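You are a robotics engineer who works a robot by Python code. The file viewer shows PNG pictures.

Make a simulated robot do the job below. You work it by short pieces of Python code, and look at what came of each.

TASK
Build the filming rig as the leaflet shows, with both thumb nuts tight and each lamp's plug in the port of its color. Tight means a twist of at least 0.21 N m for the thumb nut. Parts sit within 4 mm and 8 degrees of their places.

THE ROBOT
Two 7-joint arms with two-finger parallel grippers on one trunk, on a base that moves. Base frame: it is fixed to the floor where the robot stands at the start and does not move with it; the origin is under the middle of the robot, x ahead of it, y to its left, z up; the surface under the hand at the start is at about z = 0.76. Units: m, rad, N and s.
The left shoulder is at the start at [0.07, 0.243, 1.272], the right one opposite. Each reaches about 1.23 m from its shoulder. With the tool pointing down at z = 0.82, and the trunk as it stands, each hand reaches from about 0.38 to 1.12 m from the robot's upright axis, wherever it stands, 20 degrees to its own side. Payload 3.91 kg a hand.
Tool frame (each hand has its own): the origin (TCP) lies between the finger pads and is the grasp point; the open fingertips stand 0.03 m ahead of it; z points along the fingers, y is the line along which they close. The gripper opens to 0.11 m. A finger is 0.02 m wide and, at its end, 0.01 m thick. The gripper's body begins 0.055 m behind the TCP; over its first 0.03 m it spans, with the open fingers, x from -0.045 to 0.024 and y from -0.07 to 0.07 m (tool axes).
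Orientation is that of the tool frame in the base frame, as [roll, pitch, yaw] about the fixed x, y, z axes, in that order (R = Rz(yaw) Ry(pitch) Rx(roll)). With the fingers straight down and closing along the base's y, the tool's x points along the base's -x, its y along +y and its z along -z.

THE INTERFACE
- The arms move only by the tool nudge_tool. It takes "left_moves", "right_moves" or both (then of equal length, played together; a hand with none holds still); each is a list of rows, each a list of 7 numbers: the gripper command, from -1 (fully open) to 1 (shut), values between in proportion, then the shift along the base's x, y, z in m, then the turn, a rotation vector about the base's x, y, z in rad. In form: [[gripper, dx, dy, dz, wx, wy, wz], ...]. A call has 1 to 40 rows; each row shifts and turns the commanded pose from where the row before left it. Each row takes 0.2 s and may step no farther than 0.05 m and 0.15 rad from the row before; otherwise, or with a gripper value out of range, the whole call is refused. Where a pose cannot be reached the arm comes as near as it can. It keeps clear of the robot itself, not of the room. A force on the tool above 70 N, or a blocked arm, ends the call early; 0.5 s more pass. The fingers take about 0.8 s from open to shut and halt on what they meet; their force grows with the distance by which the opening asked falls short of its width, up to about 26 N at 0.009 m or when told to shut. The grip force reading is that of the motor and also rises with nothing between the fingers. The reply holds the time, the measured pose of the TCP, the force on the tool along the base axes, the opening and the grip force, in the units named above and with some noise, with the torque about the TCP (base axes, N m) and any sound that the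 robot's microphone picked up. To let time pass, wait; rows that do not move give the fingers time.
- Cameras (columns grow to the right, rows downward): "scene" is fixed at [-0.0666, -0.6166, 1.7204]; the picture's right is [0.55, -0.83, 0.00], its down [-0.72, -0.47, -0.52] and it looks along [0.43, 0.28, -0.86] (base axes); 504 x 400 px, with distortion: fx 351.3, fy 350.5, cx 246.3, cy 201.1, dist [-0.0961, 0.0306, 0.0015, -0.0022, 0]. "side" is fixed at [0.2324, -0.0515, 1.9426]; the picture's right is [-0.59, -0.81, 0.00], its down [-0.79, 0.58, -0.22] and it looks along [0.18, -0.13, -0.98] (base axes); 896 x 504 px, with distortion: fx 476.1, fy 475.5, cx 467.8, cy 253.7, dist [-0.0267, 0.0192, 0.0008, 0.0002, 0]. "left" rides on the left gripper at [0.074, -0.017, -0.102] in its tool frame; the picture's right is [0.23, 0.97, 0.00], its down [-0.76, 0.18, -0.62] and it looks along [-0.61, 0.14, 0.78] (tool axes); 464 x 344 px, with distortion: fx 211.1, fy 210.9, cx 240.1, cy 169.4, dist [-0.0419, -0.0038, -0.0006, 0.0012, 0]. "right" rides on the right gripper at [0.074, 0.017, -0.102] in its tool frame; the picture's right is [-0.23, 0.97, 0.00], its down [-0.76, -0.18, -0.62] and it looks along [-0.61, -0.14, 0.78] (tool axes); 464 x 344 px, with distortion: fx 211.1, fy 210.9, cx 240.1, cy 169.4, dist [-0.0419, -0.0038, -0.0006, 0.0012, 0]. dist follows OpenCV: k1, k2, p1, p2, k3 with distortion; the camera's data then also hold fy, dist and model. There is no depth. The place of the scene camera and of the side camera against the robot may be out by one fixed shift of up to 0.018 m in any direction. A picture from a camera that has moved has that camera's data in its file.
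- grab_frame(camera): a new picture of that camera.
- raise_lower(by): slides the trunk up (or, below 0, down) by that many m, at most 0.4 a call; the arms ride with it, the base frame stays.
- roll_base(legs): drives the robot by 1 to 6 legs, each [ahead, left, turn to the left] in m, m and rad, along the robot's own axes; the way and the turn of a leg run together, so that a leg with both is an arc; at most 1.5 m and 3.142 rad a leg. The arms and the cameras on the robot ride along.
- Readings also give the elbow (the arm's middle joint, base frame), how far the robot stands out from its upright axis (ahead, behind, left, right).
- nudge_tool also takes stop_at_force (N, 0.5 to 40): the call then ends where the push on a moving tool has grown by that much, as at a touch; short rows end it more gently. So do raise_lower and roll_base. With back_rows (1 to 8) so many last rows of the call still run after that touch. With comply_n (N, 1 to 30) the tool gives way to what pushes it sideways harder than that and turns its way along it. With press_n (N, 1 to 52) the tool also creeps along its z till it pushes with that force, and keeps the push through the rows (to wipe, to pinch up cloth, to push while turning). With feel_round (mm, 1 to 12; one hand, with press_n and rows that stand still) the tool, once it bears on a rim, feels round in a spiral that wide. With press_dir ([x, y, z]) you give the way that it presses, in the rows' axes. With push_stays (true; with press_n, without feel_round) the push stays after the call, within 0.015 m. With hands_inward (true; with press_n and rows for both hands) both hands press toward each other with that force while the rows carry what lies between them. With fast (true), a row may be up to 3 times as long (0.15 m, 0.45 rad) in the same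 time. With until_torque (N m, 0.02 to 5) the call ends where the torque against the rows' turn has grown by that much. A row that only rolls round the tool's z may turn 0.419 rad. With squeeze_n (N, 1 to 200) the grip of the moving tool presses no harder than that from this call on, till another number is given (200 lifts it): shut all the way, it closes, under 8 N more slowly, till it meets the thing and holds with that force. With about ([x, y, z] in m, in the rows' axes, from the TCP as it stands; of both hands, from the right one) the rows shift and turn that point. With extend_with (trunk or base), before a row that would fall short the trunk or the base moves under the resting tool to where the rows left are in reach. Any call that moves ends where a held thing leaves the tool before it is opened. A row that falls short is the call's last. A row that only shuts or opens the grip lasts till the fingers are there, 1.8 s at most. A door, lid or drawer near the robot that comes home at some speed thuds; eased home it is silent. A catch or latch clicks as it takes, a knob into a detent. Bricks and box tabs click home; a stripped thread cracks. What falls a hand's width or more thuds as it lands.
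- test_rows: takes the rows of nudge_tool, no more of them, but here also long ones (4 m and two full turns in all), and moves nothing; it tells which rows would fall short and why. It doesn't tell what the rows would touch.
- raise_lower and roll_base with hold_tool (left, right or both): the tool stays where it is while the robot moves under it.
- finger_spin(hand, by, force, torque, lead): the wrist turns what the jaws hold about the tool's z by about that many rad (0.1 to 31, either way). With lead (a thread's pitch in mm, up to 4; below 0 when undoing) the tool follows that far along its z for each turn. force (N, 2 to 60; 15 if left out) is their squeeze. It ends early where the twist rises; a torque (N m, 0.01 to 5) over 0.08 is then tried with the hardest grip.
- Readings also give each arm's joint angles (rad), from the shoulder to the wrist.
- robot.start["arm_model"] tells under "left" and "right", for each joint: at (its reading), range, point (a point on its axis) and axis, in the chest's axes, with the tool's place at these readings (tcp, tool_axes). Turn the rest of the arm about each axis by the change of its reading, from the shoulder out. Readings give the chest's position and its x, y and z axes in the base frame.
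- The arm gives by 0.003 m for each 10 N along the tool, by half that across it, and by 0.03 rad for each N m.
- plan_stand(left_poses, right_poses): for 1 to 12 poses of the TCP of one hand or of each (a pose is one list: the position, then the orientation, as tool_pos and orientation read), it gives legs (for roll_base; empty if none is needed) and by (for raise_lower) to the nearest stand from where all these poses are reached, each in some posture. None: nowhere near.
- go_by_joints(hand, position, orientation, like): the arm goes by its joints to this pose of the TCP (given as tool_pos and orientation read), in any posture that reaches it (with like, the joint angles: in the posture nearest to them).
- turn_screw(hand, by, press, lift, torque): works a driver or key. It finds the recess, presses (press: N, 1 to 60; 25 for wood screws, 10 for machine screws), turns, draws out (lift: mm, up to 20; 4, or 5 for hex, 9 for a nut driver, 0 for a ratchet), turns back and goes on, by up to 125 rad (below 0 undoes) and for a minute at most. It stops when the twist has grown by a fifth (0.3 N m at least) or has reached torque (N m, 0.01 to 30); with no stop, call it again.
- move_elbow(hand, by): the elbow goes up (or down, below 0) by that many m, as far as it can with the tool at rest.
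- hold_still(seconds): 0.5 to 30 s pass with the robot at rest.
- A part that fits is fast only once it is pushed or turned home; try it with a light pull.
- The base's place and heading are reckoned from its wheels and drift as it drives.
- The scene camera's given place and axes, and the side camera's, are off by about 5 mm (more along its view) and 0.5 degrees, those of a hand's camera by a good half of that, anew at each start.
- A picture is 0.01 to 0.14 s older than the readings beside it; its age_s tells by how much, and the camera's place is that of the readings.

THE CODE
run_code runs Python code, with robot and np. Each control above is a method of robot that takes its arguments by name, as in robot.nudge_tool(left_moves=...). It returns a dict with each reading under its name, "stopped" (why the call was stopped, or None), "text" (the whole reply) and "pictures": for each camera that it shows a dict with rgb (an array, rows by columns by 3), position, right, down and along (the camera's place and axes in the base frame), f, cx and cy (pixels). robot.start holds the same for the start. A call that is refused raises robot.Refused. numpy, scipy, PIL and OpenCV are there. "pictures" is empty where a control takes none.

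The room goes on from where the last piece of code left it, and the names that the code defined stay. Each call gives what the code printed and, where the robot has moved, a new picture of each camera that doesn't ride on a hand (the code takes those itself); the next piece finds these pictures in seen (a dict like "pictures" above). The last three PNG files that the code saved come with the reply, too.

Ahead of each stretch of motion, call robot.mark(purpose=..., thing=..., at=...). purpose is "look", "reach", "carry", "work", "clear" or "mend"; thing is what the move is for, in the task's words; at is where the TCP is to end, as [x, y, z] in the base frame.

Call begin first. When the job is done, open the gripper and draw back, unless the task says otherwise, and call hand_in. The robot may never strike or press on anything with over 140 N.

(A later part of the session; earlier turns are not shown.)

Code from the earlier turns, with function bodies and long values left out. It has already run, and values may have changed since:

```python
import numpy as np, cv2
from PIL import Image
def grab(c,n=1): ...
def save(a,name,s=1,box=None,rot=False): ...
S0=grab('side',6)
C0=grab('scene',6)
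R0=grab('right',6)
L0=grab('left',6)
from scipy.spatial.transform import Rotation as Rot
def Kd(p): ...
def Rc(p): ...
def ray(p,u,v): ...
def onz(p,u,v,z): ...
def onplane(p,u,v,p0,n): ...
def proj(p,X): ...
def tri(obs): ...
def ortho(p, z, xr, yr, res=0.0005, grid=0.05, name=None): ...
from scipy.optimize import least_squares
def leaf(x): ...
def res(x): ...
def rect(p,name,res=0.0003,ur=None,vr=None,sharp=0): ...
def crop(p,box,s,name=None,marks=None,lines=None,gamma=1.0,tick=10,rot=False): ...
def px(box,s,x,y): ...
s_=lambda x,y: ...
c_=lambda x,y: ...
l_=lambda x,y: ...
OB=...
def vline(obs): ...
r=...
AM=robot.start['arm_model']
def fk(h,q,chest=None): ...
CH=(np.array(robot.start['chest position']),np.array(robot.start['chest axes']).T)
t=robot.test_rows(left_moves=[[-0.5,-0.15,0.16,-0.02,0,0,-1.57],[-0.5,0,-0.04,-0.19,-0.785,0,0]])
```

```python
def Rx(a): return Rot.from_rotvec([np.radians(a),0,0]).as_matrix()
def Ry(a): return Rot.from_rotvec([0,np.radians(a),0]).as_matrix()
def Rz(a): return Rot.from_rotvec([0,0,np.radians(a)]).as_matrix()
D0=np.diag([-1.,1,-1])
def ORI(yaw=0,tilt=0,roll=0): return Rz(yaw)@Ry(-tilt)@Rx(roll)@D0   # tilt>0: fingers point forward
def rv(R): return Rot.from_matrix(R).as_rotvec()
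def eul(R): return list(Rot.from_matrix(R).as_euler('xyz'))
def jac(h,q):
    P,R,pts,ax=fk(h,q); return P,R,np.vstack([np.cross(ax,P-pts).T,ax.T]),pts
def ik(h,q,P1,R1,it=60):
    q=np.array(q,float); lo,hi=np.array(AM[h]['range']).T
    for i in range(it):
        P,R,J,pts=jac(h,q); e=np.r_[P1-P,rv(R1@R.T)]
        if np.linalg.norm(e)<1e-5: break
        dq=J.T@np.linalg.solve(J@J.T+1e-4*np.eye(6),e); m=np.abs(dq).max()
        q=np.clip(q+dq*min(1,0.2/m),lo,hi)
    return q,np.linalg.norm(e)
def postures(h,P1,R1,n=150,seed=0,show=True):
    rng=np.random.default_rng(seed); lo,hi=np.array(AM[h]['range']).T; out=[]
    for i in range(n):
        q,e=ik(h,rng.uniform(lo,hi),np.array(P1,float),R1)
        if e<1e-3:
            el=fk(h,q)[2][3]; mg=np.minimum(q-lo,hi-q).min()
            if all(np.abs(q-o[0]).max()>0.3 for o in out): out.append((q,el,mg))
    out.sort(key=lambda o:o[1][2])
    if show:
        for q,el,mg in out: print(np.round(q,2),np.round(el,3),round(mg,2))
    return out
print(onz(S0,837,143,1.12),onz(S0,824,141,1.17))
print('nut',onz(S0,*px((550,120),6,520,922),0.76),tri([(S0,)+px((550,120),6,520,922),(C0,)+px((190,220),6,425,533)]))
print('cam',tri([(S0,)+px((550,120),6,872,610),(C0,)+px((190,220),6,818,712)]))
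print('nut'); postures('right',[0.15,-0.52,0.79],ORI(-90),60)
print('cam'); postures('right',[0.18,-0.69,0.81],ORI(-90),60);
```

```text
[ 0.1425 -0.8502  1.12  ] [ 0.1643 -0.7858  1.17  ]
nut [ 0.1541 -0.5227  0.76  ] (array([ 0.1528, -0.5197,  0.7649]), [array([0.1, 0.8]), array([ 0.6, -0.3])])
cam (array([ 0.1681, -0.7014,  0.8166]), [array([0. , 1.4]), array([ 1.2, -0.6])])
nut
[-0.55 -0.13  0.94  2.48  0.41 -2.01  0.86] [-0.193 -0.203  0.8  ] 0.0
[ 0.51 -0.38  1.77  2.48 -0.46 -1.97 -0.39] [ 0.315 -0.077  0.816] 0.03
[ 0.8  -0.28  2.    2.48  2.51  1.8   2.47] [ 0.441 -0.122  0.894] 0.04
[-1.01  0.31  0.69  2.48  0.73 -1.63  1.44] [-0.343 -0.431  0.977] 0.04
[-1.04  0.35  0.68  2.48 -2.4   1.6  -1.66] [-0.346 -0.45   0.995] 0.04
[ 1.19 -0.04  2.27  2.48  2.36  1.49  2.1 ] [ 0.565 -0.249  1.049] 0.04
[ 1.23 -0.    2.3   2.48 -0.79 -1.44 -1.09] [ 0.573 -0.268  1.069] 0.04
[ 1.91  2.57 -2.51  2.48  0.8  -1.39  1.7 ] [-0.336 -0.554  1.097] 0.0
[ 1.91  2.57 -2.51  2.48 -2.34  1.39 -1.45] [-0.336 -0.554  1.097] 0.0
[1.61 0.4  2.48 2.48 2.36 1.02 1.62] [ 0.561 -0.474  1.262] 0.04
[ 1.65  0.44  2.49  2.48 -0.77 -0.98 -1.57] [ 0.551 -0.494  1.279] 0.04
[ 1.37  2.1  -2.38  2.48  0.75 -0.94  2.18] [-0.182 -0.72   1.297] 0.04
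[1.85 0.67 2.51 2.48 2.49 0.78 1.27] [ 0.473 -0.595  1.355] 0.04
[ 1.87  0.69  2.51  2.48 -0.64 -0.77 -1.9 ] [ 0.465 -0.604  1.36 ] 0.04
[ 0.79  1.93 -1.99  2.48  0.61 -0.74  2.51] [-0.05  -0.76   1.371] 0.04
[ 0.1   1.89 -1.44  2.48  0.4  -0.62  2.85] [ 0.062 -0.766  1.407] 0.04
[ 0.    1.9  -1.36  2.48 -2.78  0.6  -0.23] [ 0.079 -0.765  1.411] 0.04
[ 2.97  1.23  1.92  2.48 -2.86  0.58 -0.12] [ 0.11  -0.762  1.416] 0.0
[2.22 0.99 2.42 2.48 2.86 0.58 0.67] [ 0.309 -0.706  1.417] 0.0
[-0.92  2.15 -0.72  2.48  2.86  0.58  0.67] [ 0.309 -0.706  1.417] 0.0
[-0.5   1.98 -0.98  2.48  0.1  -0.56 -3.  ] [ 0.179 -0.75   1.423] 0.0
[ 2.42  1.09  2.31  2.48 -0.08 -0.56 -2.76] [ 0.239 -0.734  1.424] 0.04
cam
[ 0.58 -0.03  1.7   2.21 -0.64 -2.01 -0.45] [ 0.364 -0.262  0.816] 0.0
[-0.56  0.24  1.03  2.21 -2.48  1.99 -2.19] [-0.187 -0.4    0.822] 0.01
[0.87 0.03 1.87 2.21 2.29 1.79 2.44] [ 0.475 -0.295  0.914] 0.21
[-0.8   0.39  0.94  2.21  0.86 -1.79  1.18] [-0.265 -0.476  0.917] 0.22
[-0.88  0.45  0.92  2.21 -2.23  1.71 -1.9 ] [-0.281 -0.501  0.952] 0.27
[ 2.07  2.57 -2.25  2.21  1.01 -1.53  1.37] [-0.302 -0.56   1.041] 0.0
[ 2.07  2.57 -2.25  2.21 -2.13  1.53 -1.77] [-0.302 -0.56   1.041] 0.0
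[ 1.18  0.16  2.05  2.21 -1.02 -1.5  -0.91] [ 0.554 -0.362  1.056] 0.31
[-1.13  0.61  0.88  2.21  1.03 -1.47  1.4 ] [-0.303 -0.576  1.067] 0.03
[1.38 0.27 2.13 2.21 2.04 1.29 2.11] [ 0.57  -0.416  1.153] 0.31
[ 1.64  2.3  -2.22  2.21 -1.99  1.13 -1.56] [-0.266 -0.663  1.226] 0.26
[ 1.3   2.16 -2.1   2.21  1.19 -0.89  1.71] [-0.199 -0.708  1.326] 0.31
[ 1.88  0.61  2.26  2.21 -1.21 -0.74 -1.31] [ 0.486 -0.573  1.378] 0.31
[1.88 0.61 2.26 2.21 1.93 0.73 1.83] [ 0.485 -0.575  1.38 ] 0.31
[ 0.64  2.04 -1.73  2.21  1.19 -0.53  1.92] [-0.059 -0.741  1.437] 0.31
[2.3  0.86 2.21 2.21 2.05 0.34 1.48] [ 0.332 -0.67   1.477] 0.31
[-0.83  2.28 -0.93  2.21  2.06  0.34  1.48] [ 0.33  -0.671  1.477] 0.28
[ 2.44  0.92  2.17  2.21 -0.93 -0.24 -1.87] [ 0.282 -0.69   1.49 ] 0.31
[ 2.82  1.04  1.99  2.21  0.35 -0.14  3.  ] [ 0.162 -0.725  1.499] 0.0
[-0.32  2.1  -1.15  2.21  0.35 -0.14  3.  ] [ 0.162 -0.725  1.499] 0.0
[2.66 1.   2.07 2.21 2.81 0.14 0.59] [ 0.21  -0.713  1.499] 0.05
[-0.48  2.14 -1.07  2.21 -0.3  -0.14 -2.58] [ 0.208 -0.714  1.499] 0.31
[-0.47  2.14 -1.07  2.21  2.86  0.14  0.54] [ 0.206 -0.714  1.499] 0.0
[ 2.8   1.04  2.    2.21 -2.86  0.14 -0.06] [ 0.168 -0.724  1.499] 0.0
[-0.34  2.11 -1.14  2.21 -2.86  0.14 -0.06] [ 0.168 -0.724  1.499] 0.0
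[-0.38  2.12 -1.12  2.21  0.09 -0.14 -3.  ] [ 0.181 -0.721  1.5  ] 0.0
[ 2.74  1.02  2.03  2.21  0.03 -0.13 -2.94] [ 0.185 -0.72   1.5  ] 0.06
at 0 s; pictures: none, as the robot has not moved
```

```python
from scipy.spatial.transform import Slerp
ST=dict(robot.start); GR={'left':-1.0,'right':-1.0}; LOG=[]
def upd(r):
    global CH
    for k,v in r.items():
        if k not in('pictures',): ST[k]=v
    if 'chest position' in r: CH=(np.array(r['chest position']),np.array(r['chest axes']).T)
    LOG.append({k:v for k,v in r.items() if k!='pictures'})
    return r
def pose(h): return np.array(ST[h+'_tool_pos'],float),Rot.from_euler('xyz',ST[h+'_orientation']).as_matrix()
def gw(w): return float(np.clip(1-w/0.055,-1,1))
def path(h,wps,start=None,v=0.04,w=0.13,blend=0.03,n=None,ease=True):
    # wps: (pos,R,grip width or None). returns poses sampled along a corner-rounded path
    P0,R0_=start or pose(h); Ps=[P0];Rs=[R0_];Gs=[GR[h]]
    for wp in wps:
        Ps.append(np.array(wp[0],float) if wp[0] is not None else Ps[-1]); Rs.append(wp[1] if len(wp)>1 and wp[1] is not None else Rs[-1])
        Gs.append(gw(wp[2]) if len(wp)>2 and wp[2] is not None else Gs[-1])
    L=[max(np.linalg.norm(Ps[i+1]-Ps[i])/v,np.linalg.norm(rv(Rs[i+1]@Rs[i].T))/w,1e-3) for i in range(len(wps))]
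    S=np.r_[0,np.cumsum(L)]; T=S[-1]
    N=n or int(np.ceil(T+(1.5 if ease and T>1.5 else 0)))
    N=max(N,1)
    wt=np.ones(N)
    if ease and N>=4: wt[0]=wt[-1]=0.4; wt[1]=wt[-2]=0.85
    s=np.minimum(np.cumsum(wt)/wt.sum()*T,T)
    sl=Slerp(S,Rot.from_matrix(np.array(Rs))); Ps=np.array(Ps)
    out=[(P0,R0_,GR[h])]
    for si in s:
        k=min(np.searchsorted(S,si-1e-9),len(S)-1); 
        out.append((np.array([np.interp(si,S,Ps[:,j]) for j in range(3)]),sl(si).as_matrix(),Gs[max(k,1)]))
    return out
def rows_of(pp):
    return [[float(b[2])]+[float(x) for x in b[0]-a[0]]+[float(x) for x in rv(b[1]@a[1].T)] for a,b in zip(pp[:-1],pp[1:])]
def sim(h,pp,q=None,show=True):
    q=np.array(q if q is not None else ST[h+'_joint angles']); E=[]
    for P,R,g in pp[1:]:
        q,e=ik(h,q,P,R); E.append(np.r_[fk(h,q)[2][3],e,q])
    E=np.array(E)
    if show: print('sim elbow min',E[:,:3].min(0),'max',E[:,:3].max(0),'err',E[:,3].max().round(4),'q',E[-1,4:].round(2))
    return E
def rep(h):
    P,R=pose(h)
    print(h,'t',ST['t'],'P',P,'z',R[:,2].round(3),'y',R[:,1].round(3),'F',ST[h+'_force'],'T',ST[h+'_torque'],'w',ST[h+'_grip_width'],'gf',ST[h+'_gripper_force'])
    print('   q',ST[h+'_joint angles'],'el',ST[h+'_elbow'],'chest',ST['chest position'])
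def extra(r):
    L=[l for l in r['text'].split('\n') if not l.startswith(('left_','right_','t:','trunk travel','robot x','stands out','chest '))]
    if r.get('stopped'): print('STOPPED:',r['stopped'])
    if L: print('  >>',' | '.join(L))
def run(h,rows,**kw):
    r=upd(robot.nudge_tool(**{h+'_moves':rows},**kw)); GR[h]=rows[-1][0]; extra(r); rep(h); return r
def go(h,wps,v=0.04,w=0.13,test=True,still=0,ease=True,**kw):
    pp=path(h,wps,v=v,w=w,ease=ease); rows=rows_of(pp)
    rows+= [[rows[-1][0],0,0,0,0,0,0]]*still
    if test:
        t=robot.test_rows(**{h+'_moves':rows})
        if 'every row is in reach' not in t['text']: print('NOT RUN:',t['text']); return None
    return run(h,rows,**kw)
def dry(h,wps,**kw):
    pp=path(h,wps,**kw); rows=rows_of(pp); print(len(rows),'rows',robot.test_rows(**{h+'_moves':rows[:40]})['text']); return sim(h,pp)
V={}
def snap(h,key,n=4):
    p=grab(h,n); p['tcp']=pose(h); p['hand']=h; p['w']=ST[h+'_grip_width']; p['key']=key; V[key]=p; return p
for k,p,h in(('L0',L0,'left'),('R0',R0,'right')):
    p['tcp']=pose(h); p['hand']=h; p['key']=k; V[k]=p
S0['hand']='side';C0['hand']='scene';V['S0']=S0;V['C0']=C0
wp=[([0.50,0.13,1.01],ORI(-75,0),0.09)]
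dry('left',wp+[([0.485,0.22,0.87],ORI(-90,45))])
robot.mark(purpose='reach',thing='battery',at=[0.485,0.15,0.80])
r=go('left',wp)
print(r['text']); print(r['pictures'].keys())
p=snap('left','L1'); crop(p,(0,0,464,260),3,'a.png',gamma=0.8,tick=20);
```

```text
18 rows every row is in reach
sim elbow min [0.1879 0.4876 1.0279] max [0.4893 0.7452 1.1023] err 0.0 q [ 0.51  1.24 -1.02  2.28  1.61 -0.8  -0.86]
  >> left joints allow a turn about the tool's z of: [3.142, -2.793]
left t 3.5 P [0.5    0.1285 1.0099] z [-0.    -0.001 -1.   ] y [ 0.966  0.26  -0.001] F [0.1, 0.0, -0.3] T [0.01, -0.01, 0.02] w 0.0901 gf 0.1
   q [1.232, 0.855, -1.375, 2.416, 1.368, -1.688, 0.22] el [0.4313, 0.6276, 1.1505] chest [0.0095, -0.0025, 1.269]
t: 3.5
left_tool_pos: [0.5, 0.1285, 1.0099]
left_orientation: [-3.141, 0.001, 1.834]
left_force: [0.1, 0.0, -0.3]
left_torque: [0.01, -0.01, 0.02]
left_grip_width: 0.0901
left_gripper_force: 0.1
left_joint angles: [1.232, 0.855, -1.375, 2.416, 1.368, -1.688, 0.22]
left_elbow: [0.4313, 0.6276, 1.1505]
right_tool_pos: [0.5833, -0.4884, 1.021]
right_orientation: [3.14, -0.005, -3.141]
right_force: [-0.6, -0.5, 0.1]
right_torque: [-0.01, 0.01, 0.03]
right_grip_width: 0.1098
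right_gripper_force: 0.1
right_joint angles: [0.354, 1.258, -0.298, 2.143, 1.358, -1.784, 0.651]
right_elbow: [0.1652, -0.7549, 1.1193]
left joints allow a turn about the tool's z of: [3.142, -2.793]
trunk travel left (down, up): [-0.717, 0.223]
robot x, y, heading: [-0.0039, 0.0019, 0.004]
stands out: [0.645, 0.27, 0.709, 0.852]
chest position: [0.0095, -0.0025, 1.269]
chest axes: [[1.0, 0.0001, -0.007], [-0.0001, 1.0, 0.0018], [0.007, -0.0018, 1.0]]
dict_keys([])
at 4 s; pictures: scene, side, a.png
```

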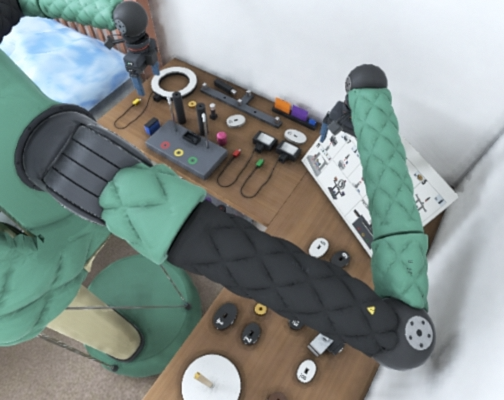

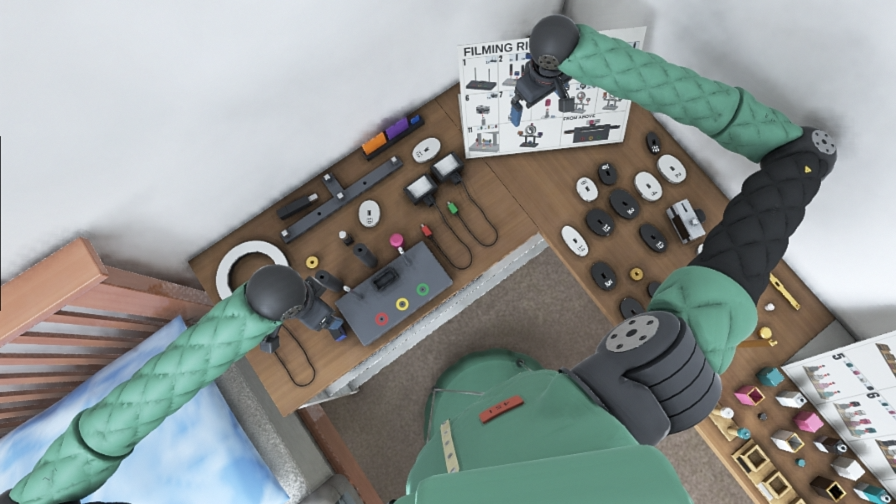

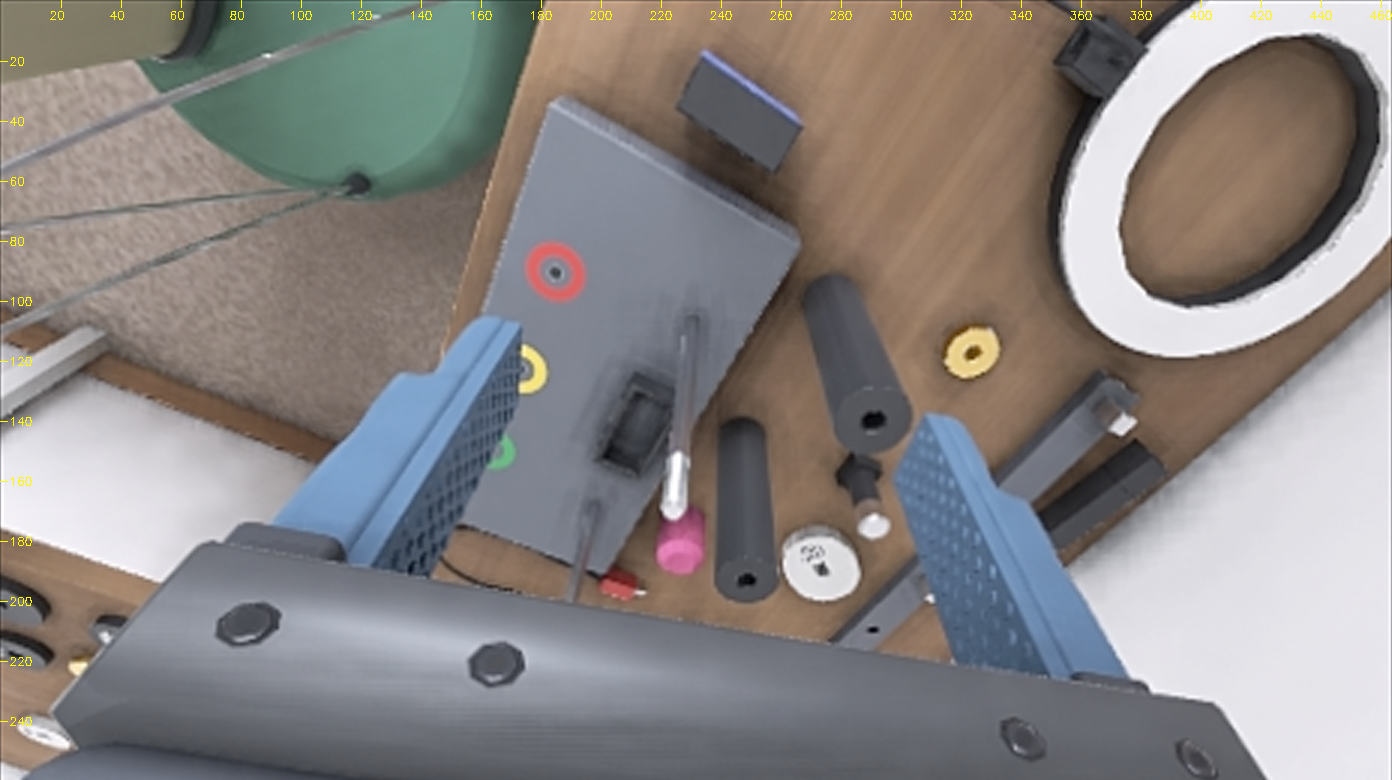

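```python
S1=grab('side',6);C1=grab('scene',6);S1['hand']='side';C1['hand']='scene';V['S1']=S1;V['C1']=C1
for k in('L0','L1'):
    p=V[k];P,R=p['tcp'];print(k,R.T@(p['position']-P),(Rc(p)@R).ravel())
def blob(p,u,v,r=4,dark=True,ch=None):
    a=p['rgb'].astype(float); g=a.mean(2) if ch is None else a@np.array(ch,float)
    if not dark: g=-g
    for it in range(4):
        x0,y0=int(round(u))-r-1,int(round(v))-r-1
        U,W=np.meshgrid(np.arange(x0,x0+2*r+3),np.arange(y0,y0+2*r+3)); s=g[np.clip(W,0,g.shape[0]-1),np.clip(U,0,g.shape[1]-1)]; d=np.hypot(U-u,W-v)
        bg=np.median(s[(d>r-0.7)&(d<r+0.7)]); mn=s[d<r].min()
        w=np.clip((bg-s)/(bg-mn+1e-6)-0.25,0,0.5)*(d<r); u,v=(w*U).sum()/w.sum(),(w*W).sum()/w.sum()
    return u,v
OBS={}
def ob(k,n,uv,sig=0.5): OBS.setdefault(n,{})[k]=(float(uv[0]),float(uv[1]),sig)
for n,o in OB.items():
    if n in('lampR','lampG','tang','bat','pink','plugR','plugG','plugY','mic'): continue
    for p,u,v in o:
        k='S0' if p is S0 else 'C0' if p is C0 else 'L0'
        ob(k,n,(u,v),0.4 if k!='L0' else 0.5)
L1=V['L1']; l1=lambda x,y:px((0,0),3,x,y)
for n,xy,r in(('tubeL',(874,420),7),('tubeR',(747,580),6),('nut1',(972,353),5),('d10',(822,569),4),('portR',(555,272),3),('holeR',(873,630),4)):
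    uv=blob(L1,*l1(*xy),r); print(n,l1(*xy),uv); ob('L1',n,uv,0.3)
for n,r in(('tubeL',10),('tubeR',10),('nut1',6),('d10',6),('holeL',5)):
    o=OBS[n]['L0']; uv=blob(L0,o[0],o[1],r); print(n,o,uv); ob('L0',n,uv,0.3)
ob('L1','pegL',l1(1122,423)); ob('L1','b1',l1(551,105),0.7); ob('L1','b4',l1(798,248),0.7); ob('L1','b3',l1(602,574),0.7); ob('L1','rodL',l1(674,514),0.7)
crop(L1,(170,0,320,200),6,'a.png',gamma=0.8); crop(S1,(200,100,440,320),5.5,'b.png',gamma=0.8);
```

```text
L0 [ 0.0731 -0.0168 -0.1035] [ 0.2273  0.9738 -0.0005 -0.761   0.1773 -0.624  -0.6077  0.1422  0.7815]
L1 [ 0.0755 -0.0161 -0.1028] [ 0.2261  0.9741 -0.0006 -0.7614  0.1763 -0.6239 -0.6076  0.1414  0.7814]
tubeL (291.0, 139.66666666666666) (np.float64(290.64361553413374), np.float64(139.63621122982624))
tubeR (248.66666666666666, 193.0) (np.float64(248.46904762450535), np.float64(192.89054421944766))
nut1 (323.6666666666667, 117.33333333333333) (np.float64(323.84650300952603), np.float64(117.20438474845456))
d10 (273.6666666666667, 189.33333333333334) (np.float64(273.44391869512435), np.float64(189.3666777741086))
portR (184.66666666666666, 90.33333333333333) (np.float64(184.72936921073014), np.float64(90.43477277786083))
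holeR (290.6666666666667, 209.66666666666666) (np.float64(290.58252674452615), np.float64(209.51426388176998))
tubeL (329.3, 46.9, 0.5) (np.float64(329.6272052728111), np.float64(47.10626545567086))
tubeR (218.9, 16.5, 0.5) (np.float64(219.47333978868423), np.float64(17.04898355570948))
nut1 (290.1, 94.9, 0.5) (np.float64(290.1604686892205), np.float64(94.97445255607707))
d10 (171.7, 81.3, 0.5) (np.float64(171.7509887820339), np.float64(81.19113729577178))
holeL (227.7, 135.7, 0.5) (np.float64(227.46605952002758), np.float64(135.77337710298409))
at 4 s; pictures: a.png, b.png
```

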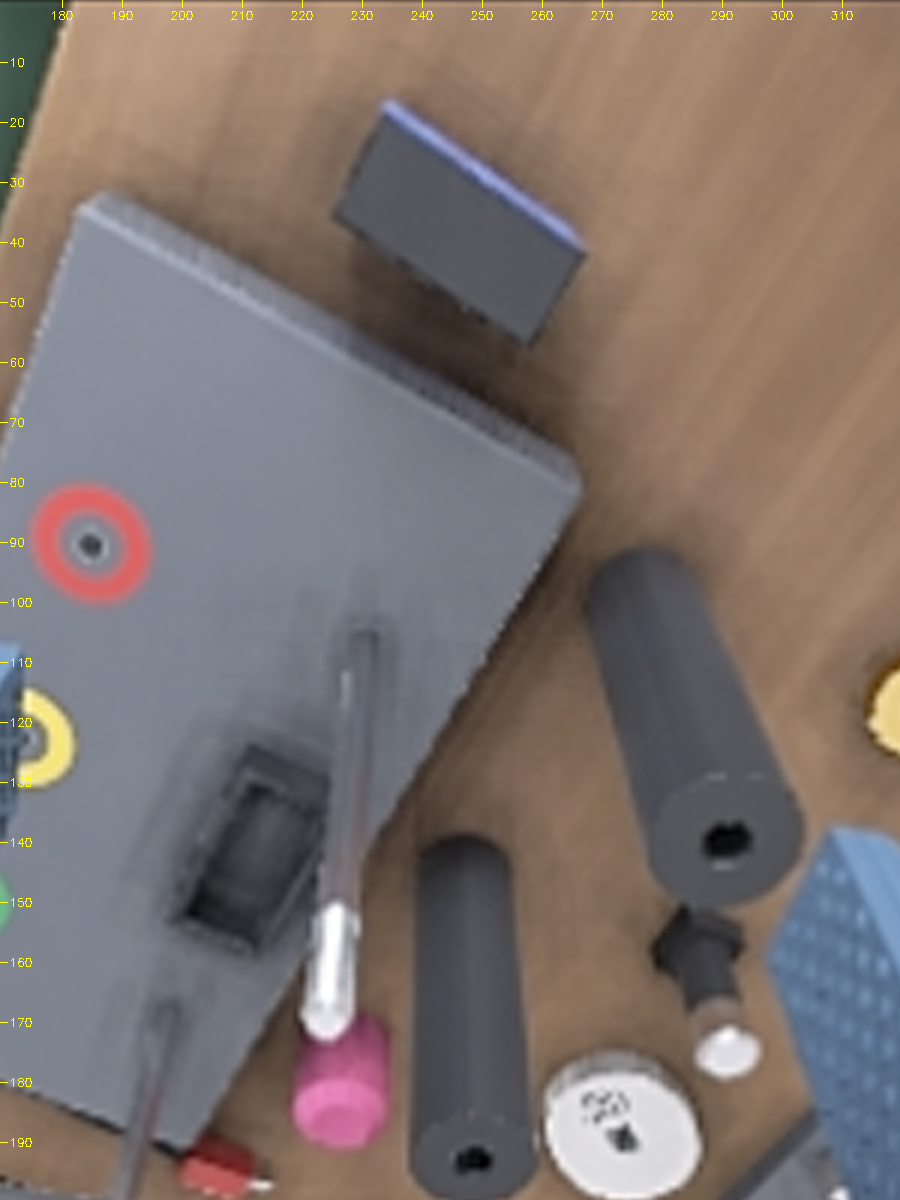

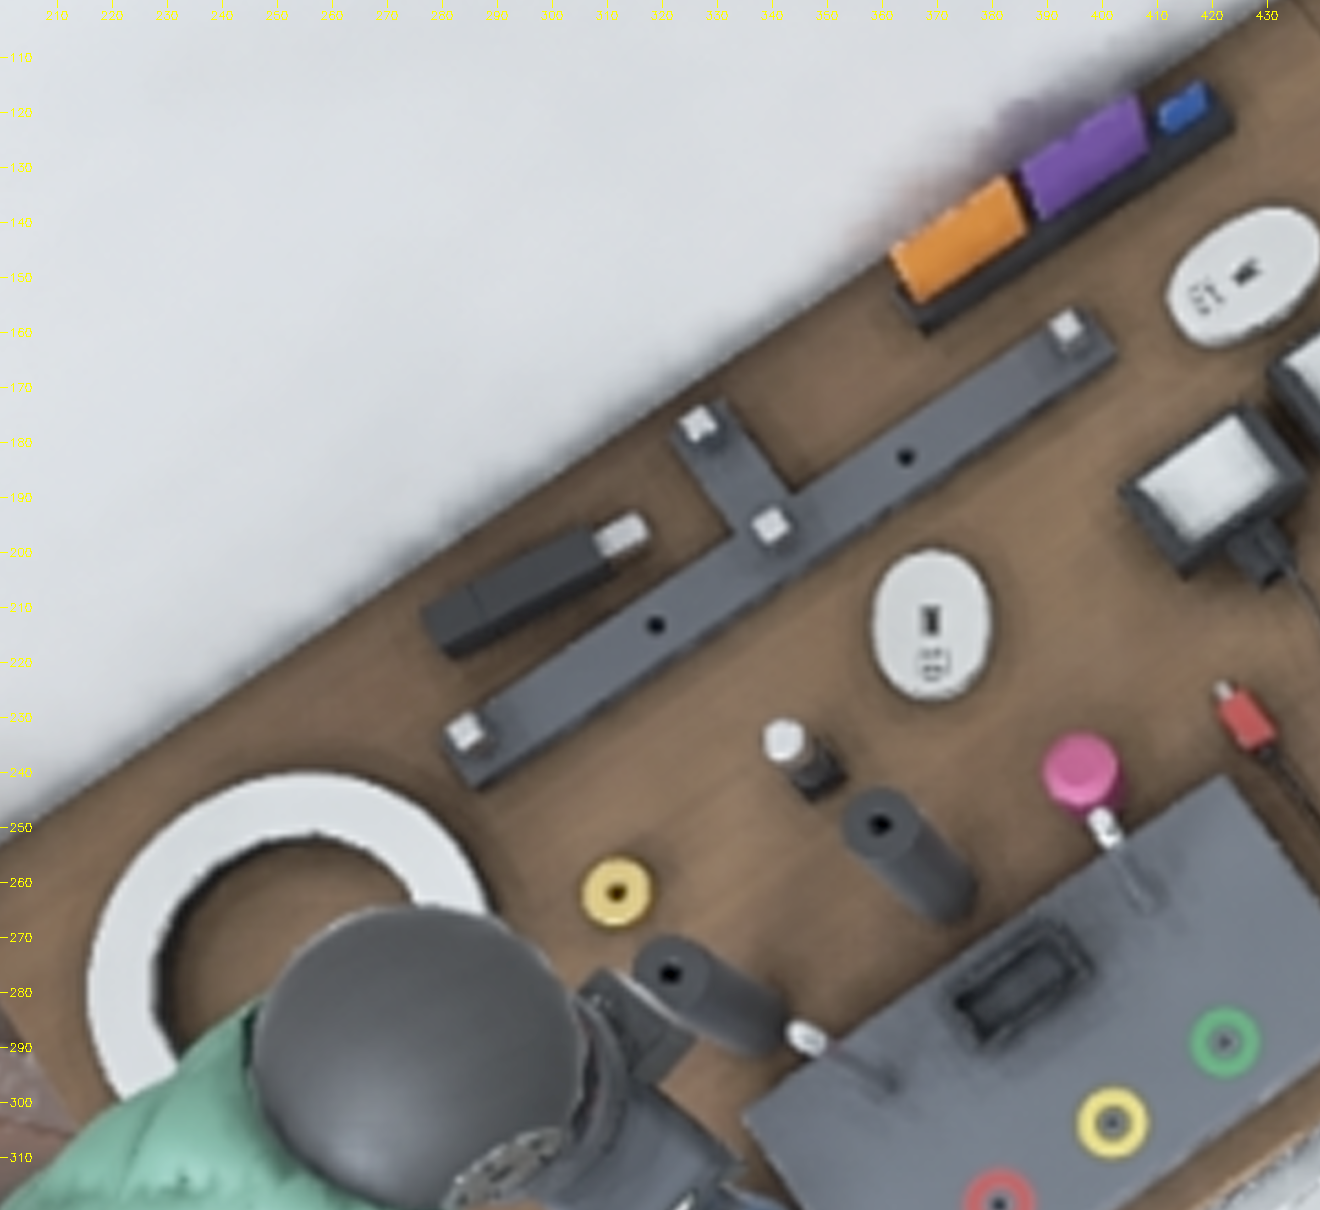

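```python
s1=lambda x,y:px((200,100),5.5,x,y); a1=lambda x,y:px((170,0),6,x,y)
for n,xy in dict(pegL=(466,734),pegC=(771,524),pegB=(698,424),pegR=(1066,326)).items():
    OBS[n].pop('S0',None); ob('S1',n,blob(S1,*s1(*xy),5,dark=False),0.25)
for n,xy,r in(('holeL',(656,624),3),('holeR',(906,457),3),('nut1',(617,892),3),('tubeL',(670,973),4),('tubeR',(881,824),4),('d10',(931,620),4),('d12',(1245,272),4)):
    OBS[n].pop('S0',None); ob('S1',n,blob(S1,*s1(*xy),r),0.2)
for n,ch in(('portR',(1,-.5,-.5)),('portY',(.5,.5,-1)),('portG',(-.5,1,-.5))):
    o=OBS[n].pop('S0'); ob('S1',n,blob(S1,o[0],o[1],9,False,ch),0.2)
    o=OBS[n]['C0']; ob('C0',n,blob(C0,o[0],o[1],7,False,ch),0.2)
for n in('holeL','holeR','d10','d12','tubeL','tubeR','nut1'):
    o=OBS[n]['C0']; ob('C0',n,blob(C0,o[0],o[1],2 if n in('tubeL','tubeR','nut1') else 3),0.25)
ob('L1','rodL',a1(327,1022),0.5)
HE0={h:None for h in('left','right')}
for h,k in(('left','L0'),('right','R0')):
    p=V[k];P,R=p['tcp']; HE0[h]=(np.array([0.074,-0.017 if h=='left' else 0.017,-0.102]),Rot.from_matrix(Rc(p)@R).as_matrix())
CAL={h:np.zeros(6) for h in('left','right','side','scene')}; VD={}; PT={}
USE_TCP=True
def cam(p,cal=None,vd=None):
    if isinstance(p,str): p=V[p]
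    h=p['hand']; c=(cal or CAL)[h]; q=dict(p)
    if h in('side','scene'):
        q['position']=p['position']+c[:3]; M=Rc(p)@Rot.from_rotvec(c[3:]).as_matrix().T
    else:
        P,R=p['tcp']; d=(vd if vd is not None else VD).get(p.get('key'),np.zeros(6))
        R=Rot.from_rotvec(d[3:]).as_matrix()@R; P=P+d[:3]
        t,M0=HE0[h]
        q['position']=(P+R@(t+c[:3])) if USE_TCP else p['position']+d[:3]+R@c[:3]
        M=M0@Rot.from_rotvec(c[3:]).as_matrix().T@R.T; q['tcpc']=(P,R)
    q['right'],q['down'],q['along']=M; return q
EXTRA=[]
def ba(sv=0.0005,sr=0.001,show=True):
    names=[n for n,o in OBS.items() if len(o)>=2]; views=sorted({k for n in names for k in OBS[n]}); hv=[k for k in views if V[k]['hand'] in('left','right')]
    hs=['left','right','side','scene']
    X0=[tri([(cam(k),o[0],o[1]) for k,o in OBS[n].items()])[0] for n in names]
    x0=np.r_[np.concatenate([CAL[h] for h in hs]),np.zeros(6*len(hv)),np.concatenate(X0)]
    byv={k:[(i,OBS[n][k]) for i,n in enumerate(names) if k in OBS[n]] for k in views}
    def un(x):
        cal={h:x[6*i:6*i+6] for i,h in enumerate(hs)}; vd={k:x[24+6*i:30+6*i] for i,k in enumerate(hv)}; return cal,vd,x[24+6*len(hv):].reshape(-1,3)
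    def f(x,det=False):
        cal,vd,X=un(x); r=[];D={}
        for k,l in byv.items():
            o=np.array([b for a,b in l]); e=proj(cam(k,cal,vd),X[[a for a,b in l]])-o[:,:2]; r.append((e/o[:,2:]).ravel()); D[k]=(e,[names[a] for a,b in l])
        for h in hs[:2]: r+=[cal[h][:3]/0.0025,cal[h][3:]/0.004]
        r+=[(cal['side'][:3]-cal['scene'][:3])/0.008,cal['side'][:3]/0.012,cal['side'][3:]/0.008,cal['scene'][3:]/0.008]
        for k in hv: r+=[vd[k][:3]/sv,vd[k][3:]/sr]
        XX=dict(zip(names,X))
        for e in EXTRA: r.append(np.atleast_1d(e(XX,cal,vd)))
        return D if det else np.concatenate(r)
    s=least_squares(f,x0,x_scale=1e-3,loss='soft_l1',f_scale=2.0)
    cal,vd,X=un(s.x); CAL.update(cal); VD.update(vd); PT.update(dict(zip(names,X)))
    C=np.linalg.inv(s.jac.T@s.jac); sd=np.sqrt(np.diag(C))
    print('cost',round(2*s.cost,1),'dof',len(s.fun)-len(s.x))
    for i,h in enumerate(hs): print(h,(CAL[h]*1e3).round(1),'+-',(sd[6*i:6*i+6]*1e3).round(1))
    if show:
        for k in hv: print(k,(vd[k]*1e3).round(1))
        for i,n in enumerate(names): print(n,X[i],(sd[24+6*len(hv)+3*i:][:3]*1e3).round(1))
    for k,(e,ns) in f(s.x,True).items():
        print(k,'rms',np.sqrt((e**2).mean()).round(2),[(n,v.round(1).tolist()) for n,v in zip(ns,e) if np.abs(v).max()>0.9])
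ba()
```

```text
cost 24.6 dof 62
left [-1.2 -1.4  0.1  2.8 -4.6 -0.6] +- [1.1 1.5 2.5 2.4 2.7 3.3]
right [-0.  0. -0. -0.  0.  0.] +- [2.5 2.5 2.5 4.  4.  4. ]
side [ 4.3  0.8  3.   2.5  2.6 -5.5] +- [4.8 4.3 7.4 3.2 3.1 3.4]
scene [ 2.   4.4  4.7 -0.1 -0.1  2.3] +- [6.7 7.2 7.8 4.2 3.6 3.8]
L0 [ 0.1  0.   0.2  0.1 -0.2  0. ]
L1 [-0.1 -0.  -0.2 -0.1  0.3  0. ]
tubeL [0.5789 0.1064 0.8899] [0.8 0.9 3.4]
tubeR [0.5798 0.0023 0.8894] [0.9 1.6 3.4]
nut1 [0.6641 0.1235 0.7714] [0.9 0.9 4.4]
pegR [ 0.761  -0.198   0.7915] [2.1 3.3 4.3]
pegB [ 0.8248 -0.0316  0.79  ] [2.7 2.  4.9]
pegC [ 0.7618 -0.0315  0.7908] [2.2 2.  4.8]
pegL [0.7626 0.1364 0.7901] [1.9 1.  4.6]
holeL [0.7625 0.0393 0.7695] [2.  1.4 5. ]
holeR [ 0.7614 -0.1017  0.77  ] [1.9 2.5 4.5]
d10 [ 0.6867 -0.0655  0.7687] [1.3 2.2 4.4]
d12 [ 0.7421 -0.287   0.7689] [2.1 4.  4.3]
portR [0.4382 0.0607 0.7901] [1.8 1.4 4. ]
portY [0.4384 0.0002 0.789 ] [1.9 1.8 4.2]
portG [ 0.4379 -0.0606  0.7893] [2.  2.2 4.2]
rodL [0.5112 0.0697 0.9482] [1.3 1.3 3.1]
rodR [ 0.5111 -0.0715  0.95  ] [1.9 2.4 3.8]
b1 [0.4119 0.1294 0.7897] [2.  1.2 4.3]
b2 [ 0.4105 -0.1312  0.7951] [2.5 2.9 4.8]
b3 [ 0.5393 -0.1313  0.7851] [1.7 2.8 4.4]
b4 [0.5392 0.1288 0.7888] [1.4 1.1 4.6]
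C0 rms 0.15 []
L0 rms 0.14 []
L1 rms 0.21 []
S0 rms 0.31 [('b4', [0.0, -1.0])]
S1 rms 0.07 []
at 4 s; pictures: none, as the robot has not moved
```

```python
c1=cam('L1')
for z in(0.805,0.81):
    Q=np.array([onz(c1,*a1(*xy),z) for xy in((382,110),(583,254),(530,347),(333,213))]); print(z,Q.mean(0),Q[:,:2].ravel())
print(tri([(c1,)+a1(457,231),(cam('S0'),)+s_(511,1068)[1:],(cam('C0'),)+c_(305,492)[1:]]))
Rb=ORI(-90,45); Gb=np.array([0.483,0.160,0.793])-0.018*Rb[:,2]
wp=[([0.49,0.205,0.93],ORI(-86,25),0.085),(Gb-0.065*Rb[:,2],Rb)]
dry('left',wp+[(Gb,),(Gb+[0,0,0.07],),([0.45,0.08,0.89],ORI(-45,45)),([0.46,0,0.89],ORI(0,45)),([0.498,0,0.835],)])
go('left',wp)
p=snap('left','L2'); crop(p,(0,0,464,260),3,'a.png',gamma=0.8,tick=20);
```

```text
0.805 [0.4856 0.1657 0.805 ] [0.4613 0.1775 0.5104 0.1748 0.51   0.1539 0.4606 0.1566]
0.81 [0.4852 0.1661 0.81  ] [0.4613 0.1777 0.5097 0.1751 0.5092 0.1546 0.4606 0.1572]
(array([0.486 , 0.1647, 0.8033]), [array([0.3, 1.2]), array([-0.2,  1.1]), array([ 0.4, -0. ])])
26 rows left hand would fall short: row 17, 18, 19, 20, 21 (row 17: joint 4 at its end (1 is at the shoulder); short by 0.016 m and 0.122 rad; another posture of the arm reaches the last pose; with extend_with the robot looks for a place from which the rows are in reach)
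sim elbow min [0.22   0.4553 0.8121] max [0.4201 0.748  1.1465] err 0.0319 q [ 0.38  0.49 -1.18  2.32 -0.21 -1.72  1.19]
  >> left joints allow a turn about the tool's z of: [2.094, -3.84]
left t 6.1 P [0.4822 0.2209 0.8521] z [-0.001 -0.708 -0.707] y [ 1.     0.    -0.002] F [0.3, -0.9, 1.1] T [0.01, 0.01, 0.01] w 0.0848 gf 0.1
   q [0.801, 1.279, -1.389, 2.269, 1.637, -0.668, -0.887] el [0.2129, 0.7472, 1.1444] chest [0.0075, -0.0013, 1.2715]
at 6 s; pictures: scene, side, a.png
```

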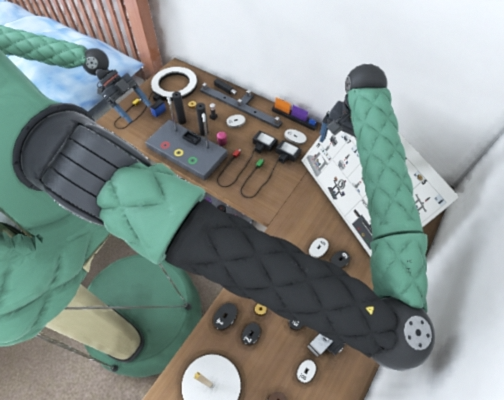

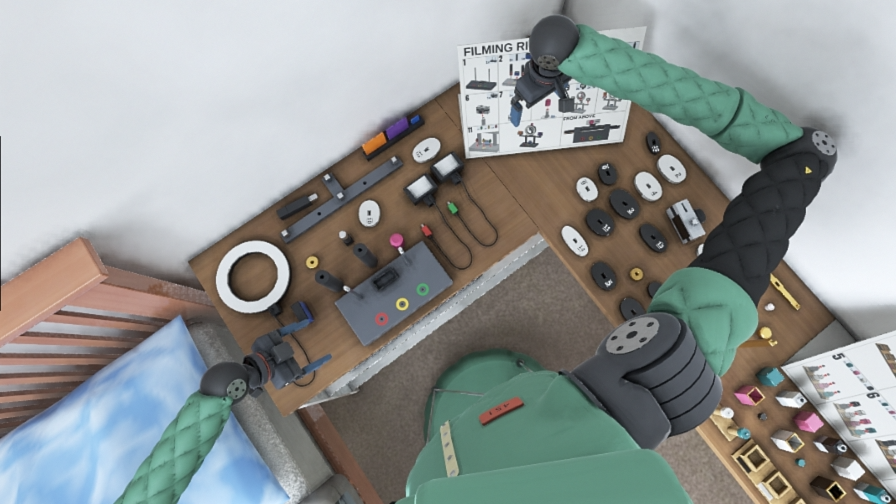

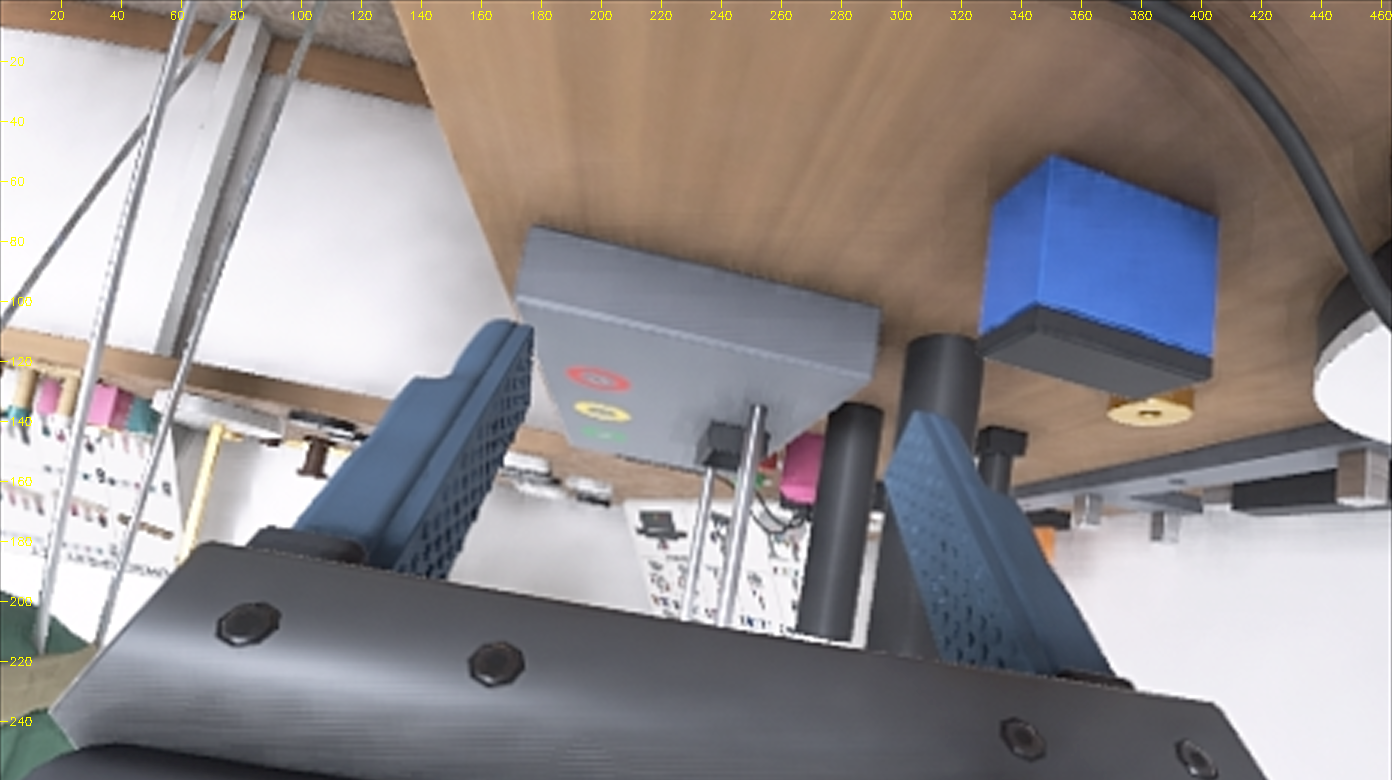

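```python
S2=grab('side',6);C2=grab('scene',6);S2['hand']='side';C2['hand']='scene';V['S2']=S2;V['C2']=C2
a=np.hstack([crop(S0,(230,230,400,400),4),crop(S2,(230,230,400,400),4)]);Image.fromarray(a).save('a.png')
a=np.hstack([crop(C1,(90,50,230,180),5),crop(C2,(90,50,230,180),5)]);Image.fromarray(a).save('b.png')
print(LOG[-1]['text'])
d=np.abs(S2['rgb'].astype(int)-S1['rgb']).sum(2); Image.fromarray(np.clip(d*3,0,255).astype(np.uint8)).resize((1344,756)).save('c.png')
```

```text
t: 6.1
left_tool_pos: [0.4822, 0.2209, 0.8521]
left_orientation: [-3.139, 0.786, 1.573]
left_force: [0.3, -0.9, 1.1]
left_torque: [0.01, 0.01, 0.01]
left_grip_width: 0.0848
left_gripper_force: 0.1
left_joint angles: [0.801, 1.279, -1.389, 2.269, 1.637, -0.668, -0.887]
left_elbow: [0.2129, 0.7472, 1.1444]
right_tool_pos: [0.5831, -0.4879, 1.0218]
right_orientation: [3.14, -0.005, -3.141]
right_force: [-0.4, -0.5, -0.5]
right_torque: [-0.03, 0.02, 0.02]
right_grip_width: 0.1098
right_gripper_force: 0.1
right_joint angles: [0.353, 1.257, -0.3, 2.14, 1.354, -1.782, 0.646]
right_elbow: [0.1668, -0.7529, 1.1194]
left joints allow a turn about the tool's z of: [2.094, -3.84]
trunk travel left (down, up): [-0.717, 0.223]
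robot x, y, heading: [-0.0039, 0.0019, 0.004]
stands out: [0.645, 0.27, 0.834, 0.85]
chest position: [0.0075, -0.0013, 1.2715]
chest axes: [[1.0, 0.0001, -0.0057], [-0.0001, 1.0, 0.0005], [0.0057, -0.0005, 1.0]]
at 6 s; pictures: a.png, b.png, c.png
```

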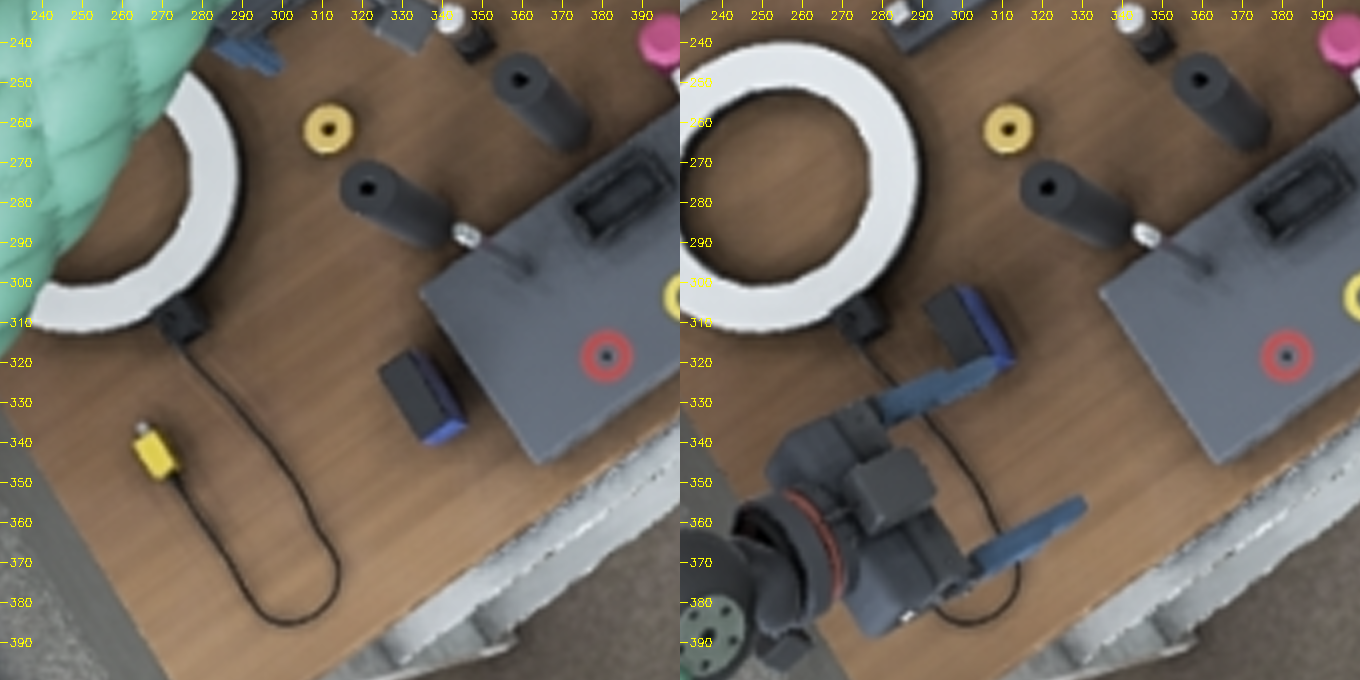

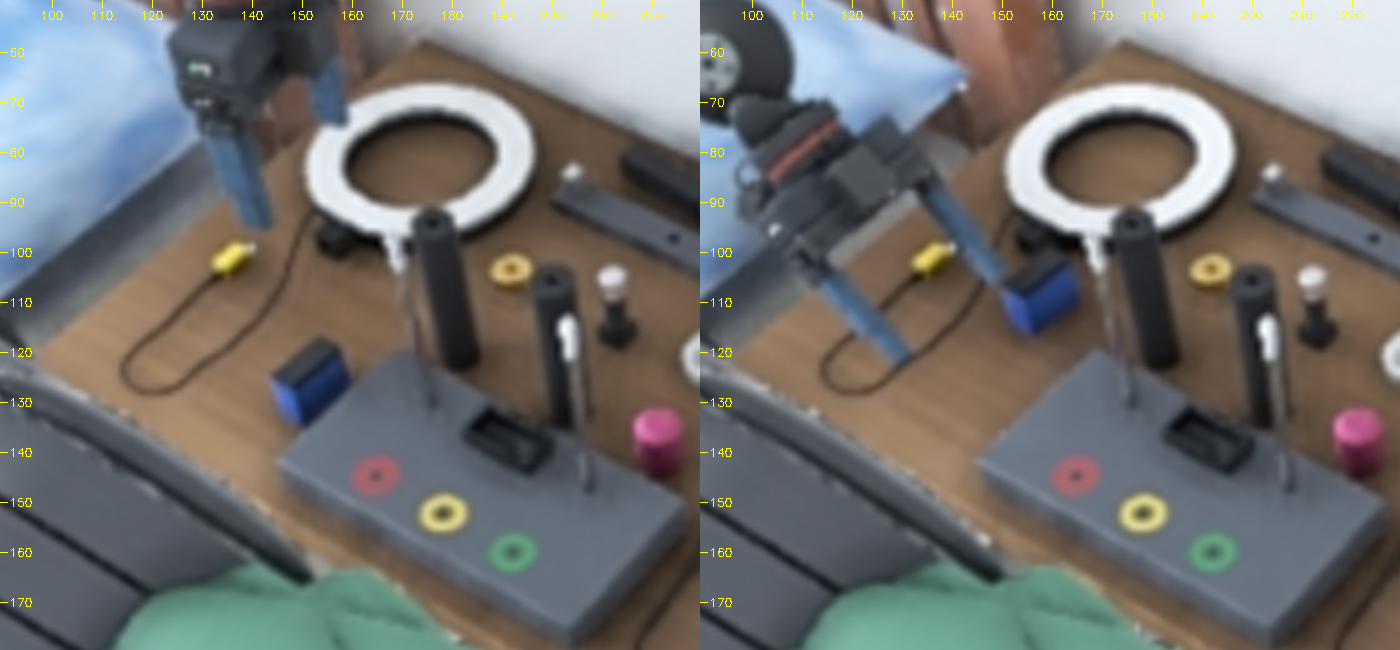

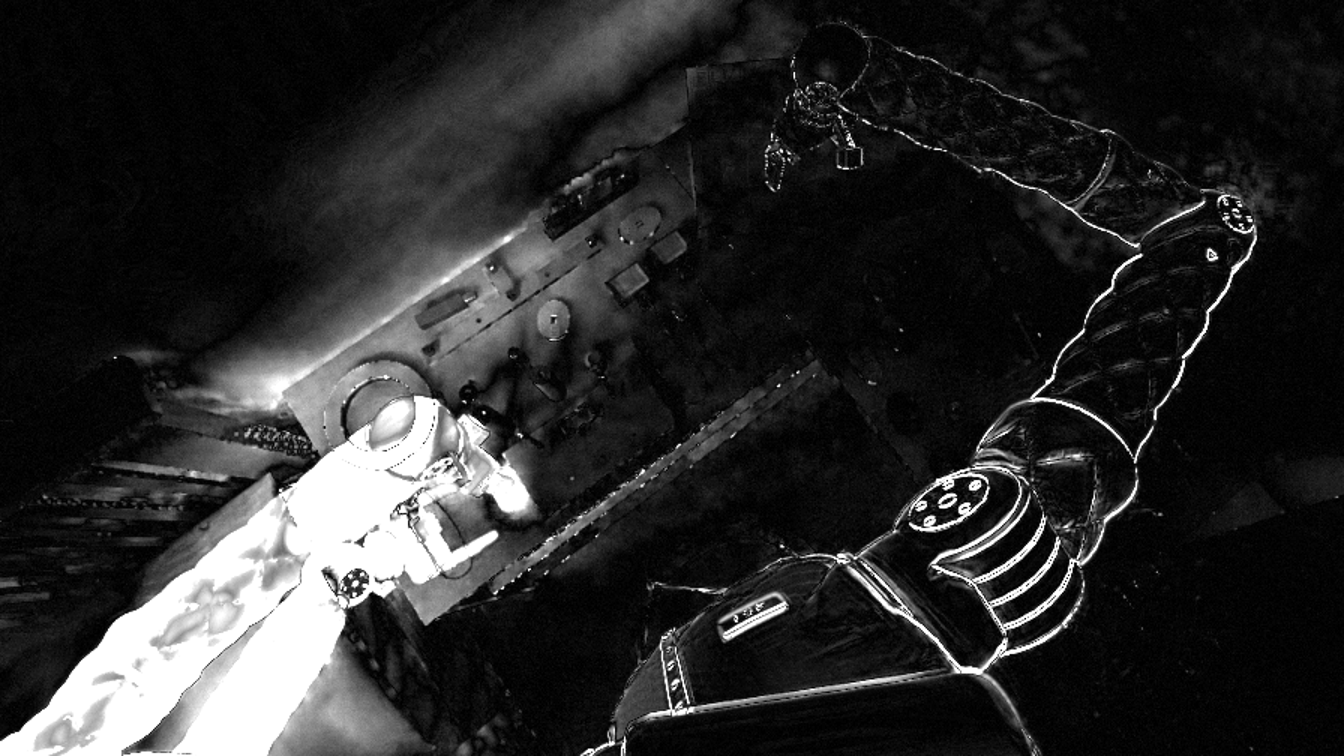

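```python
L2=V['L2']
crop(L2,(315,40,415,145),10,'a.png',gamma=0.75,tick=5); crop(L2,(160,60,320,180),8,'b.png',gamma=0.75,marks=[proj(cam('L2'),PT[n]) for n in('b1','b4','portR','portY','portG')])
crop(V['L1'],(190,112,240,170),16,'c.png',gamma=0.6,tick=5);
```

```text
at 6 s; pictures: a.png, b.png, c.png
```

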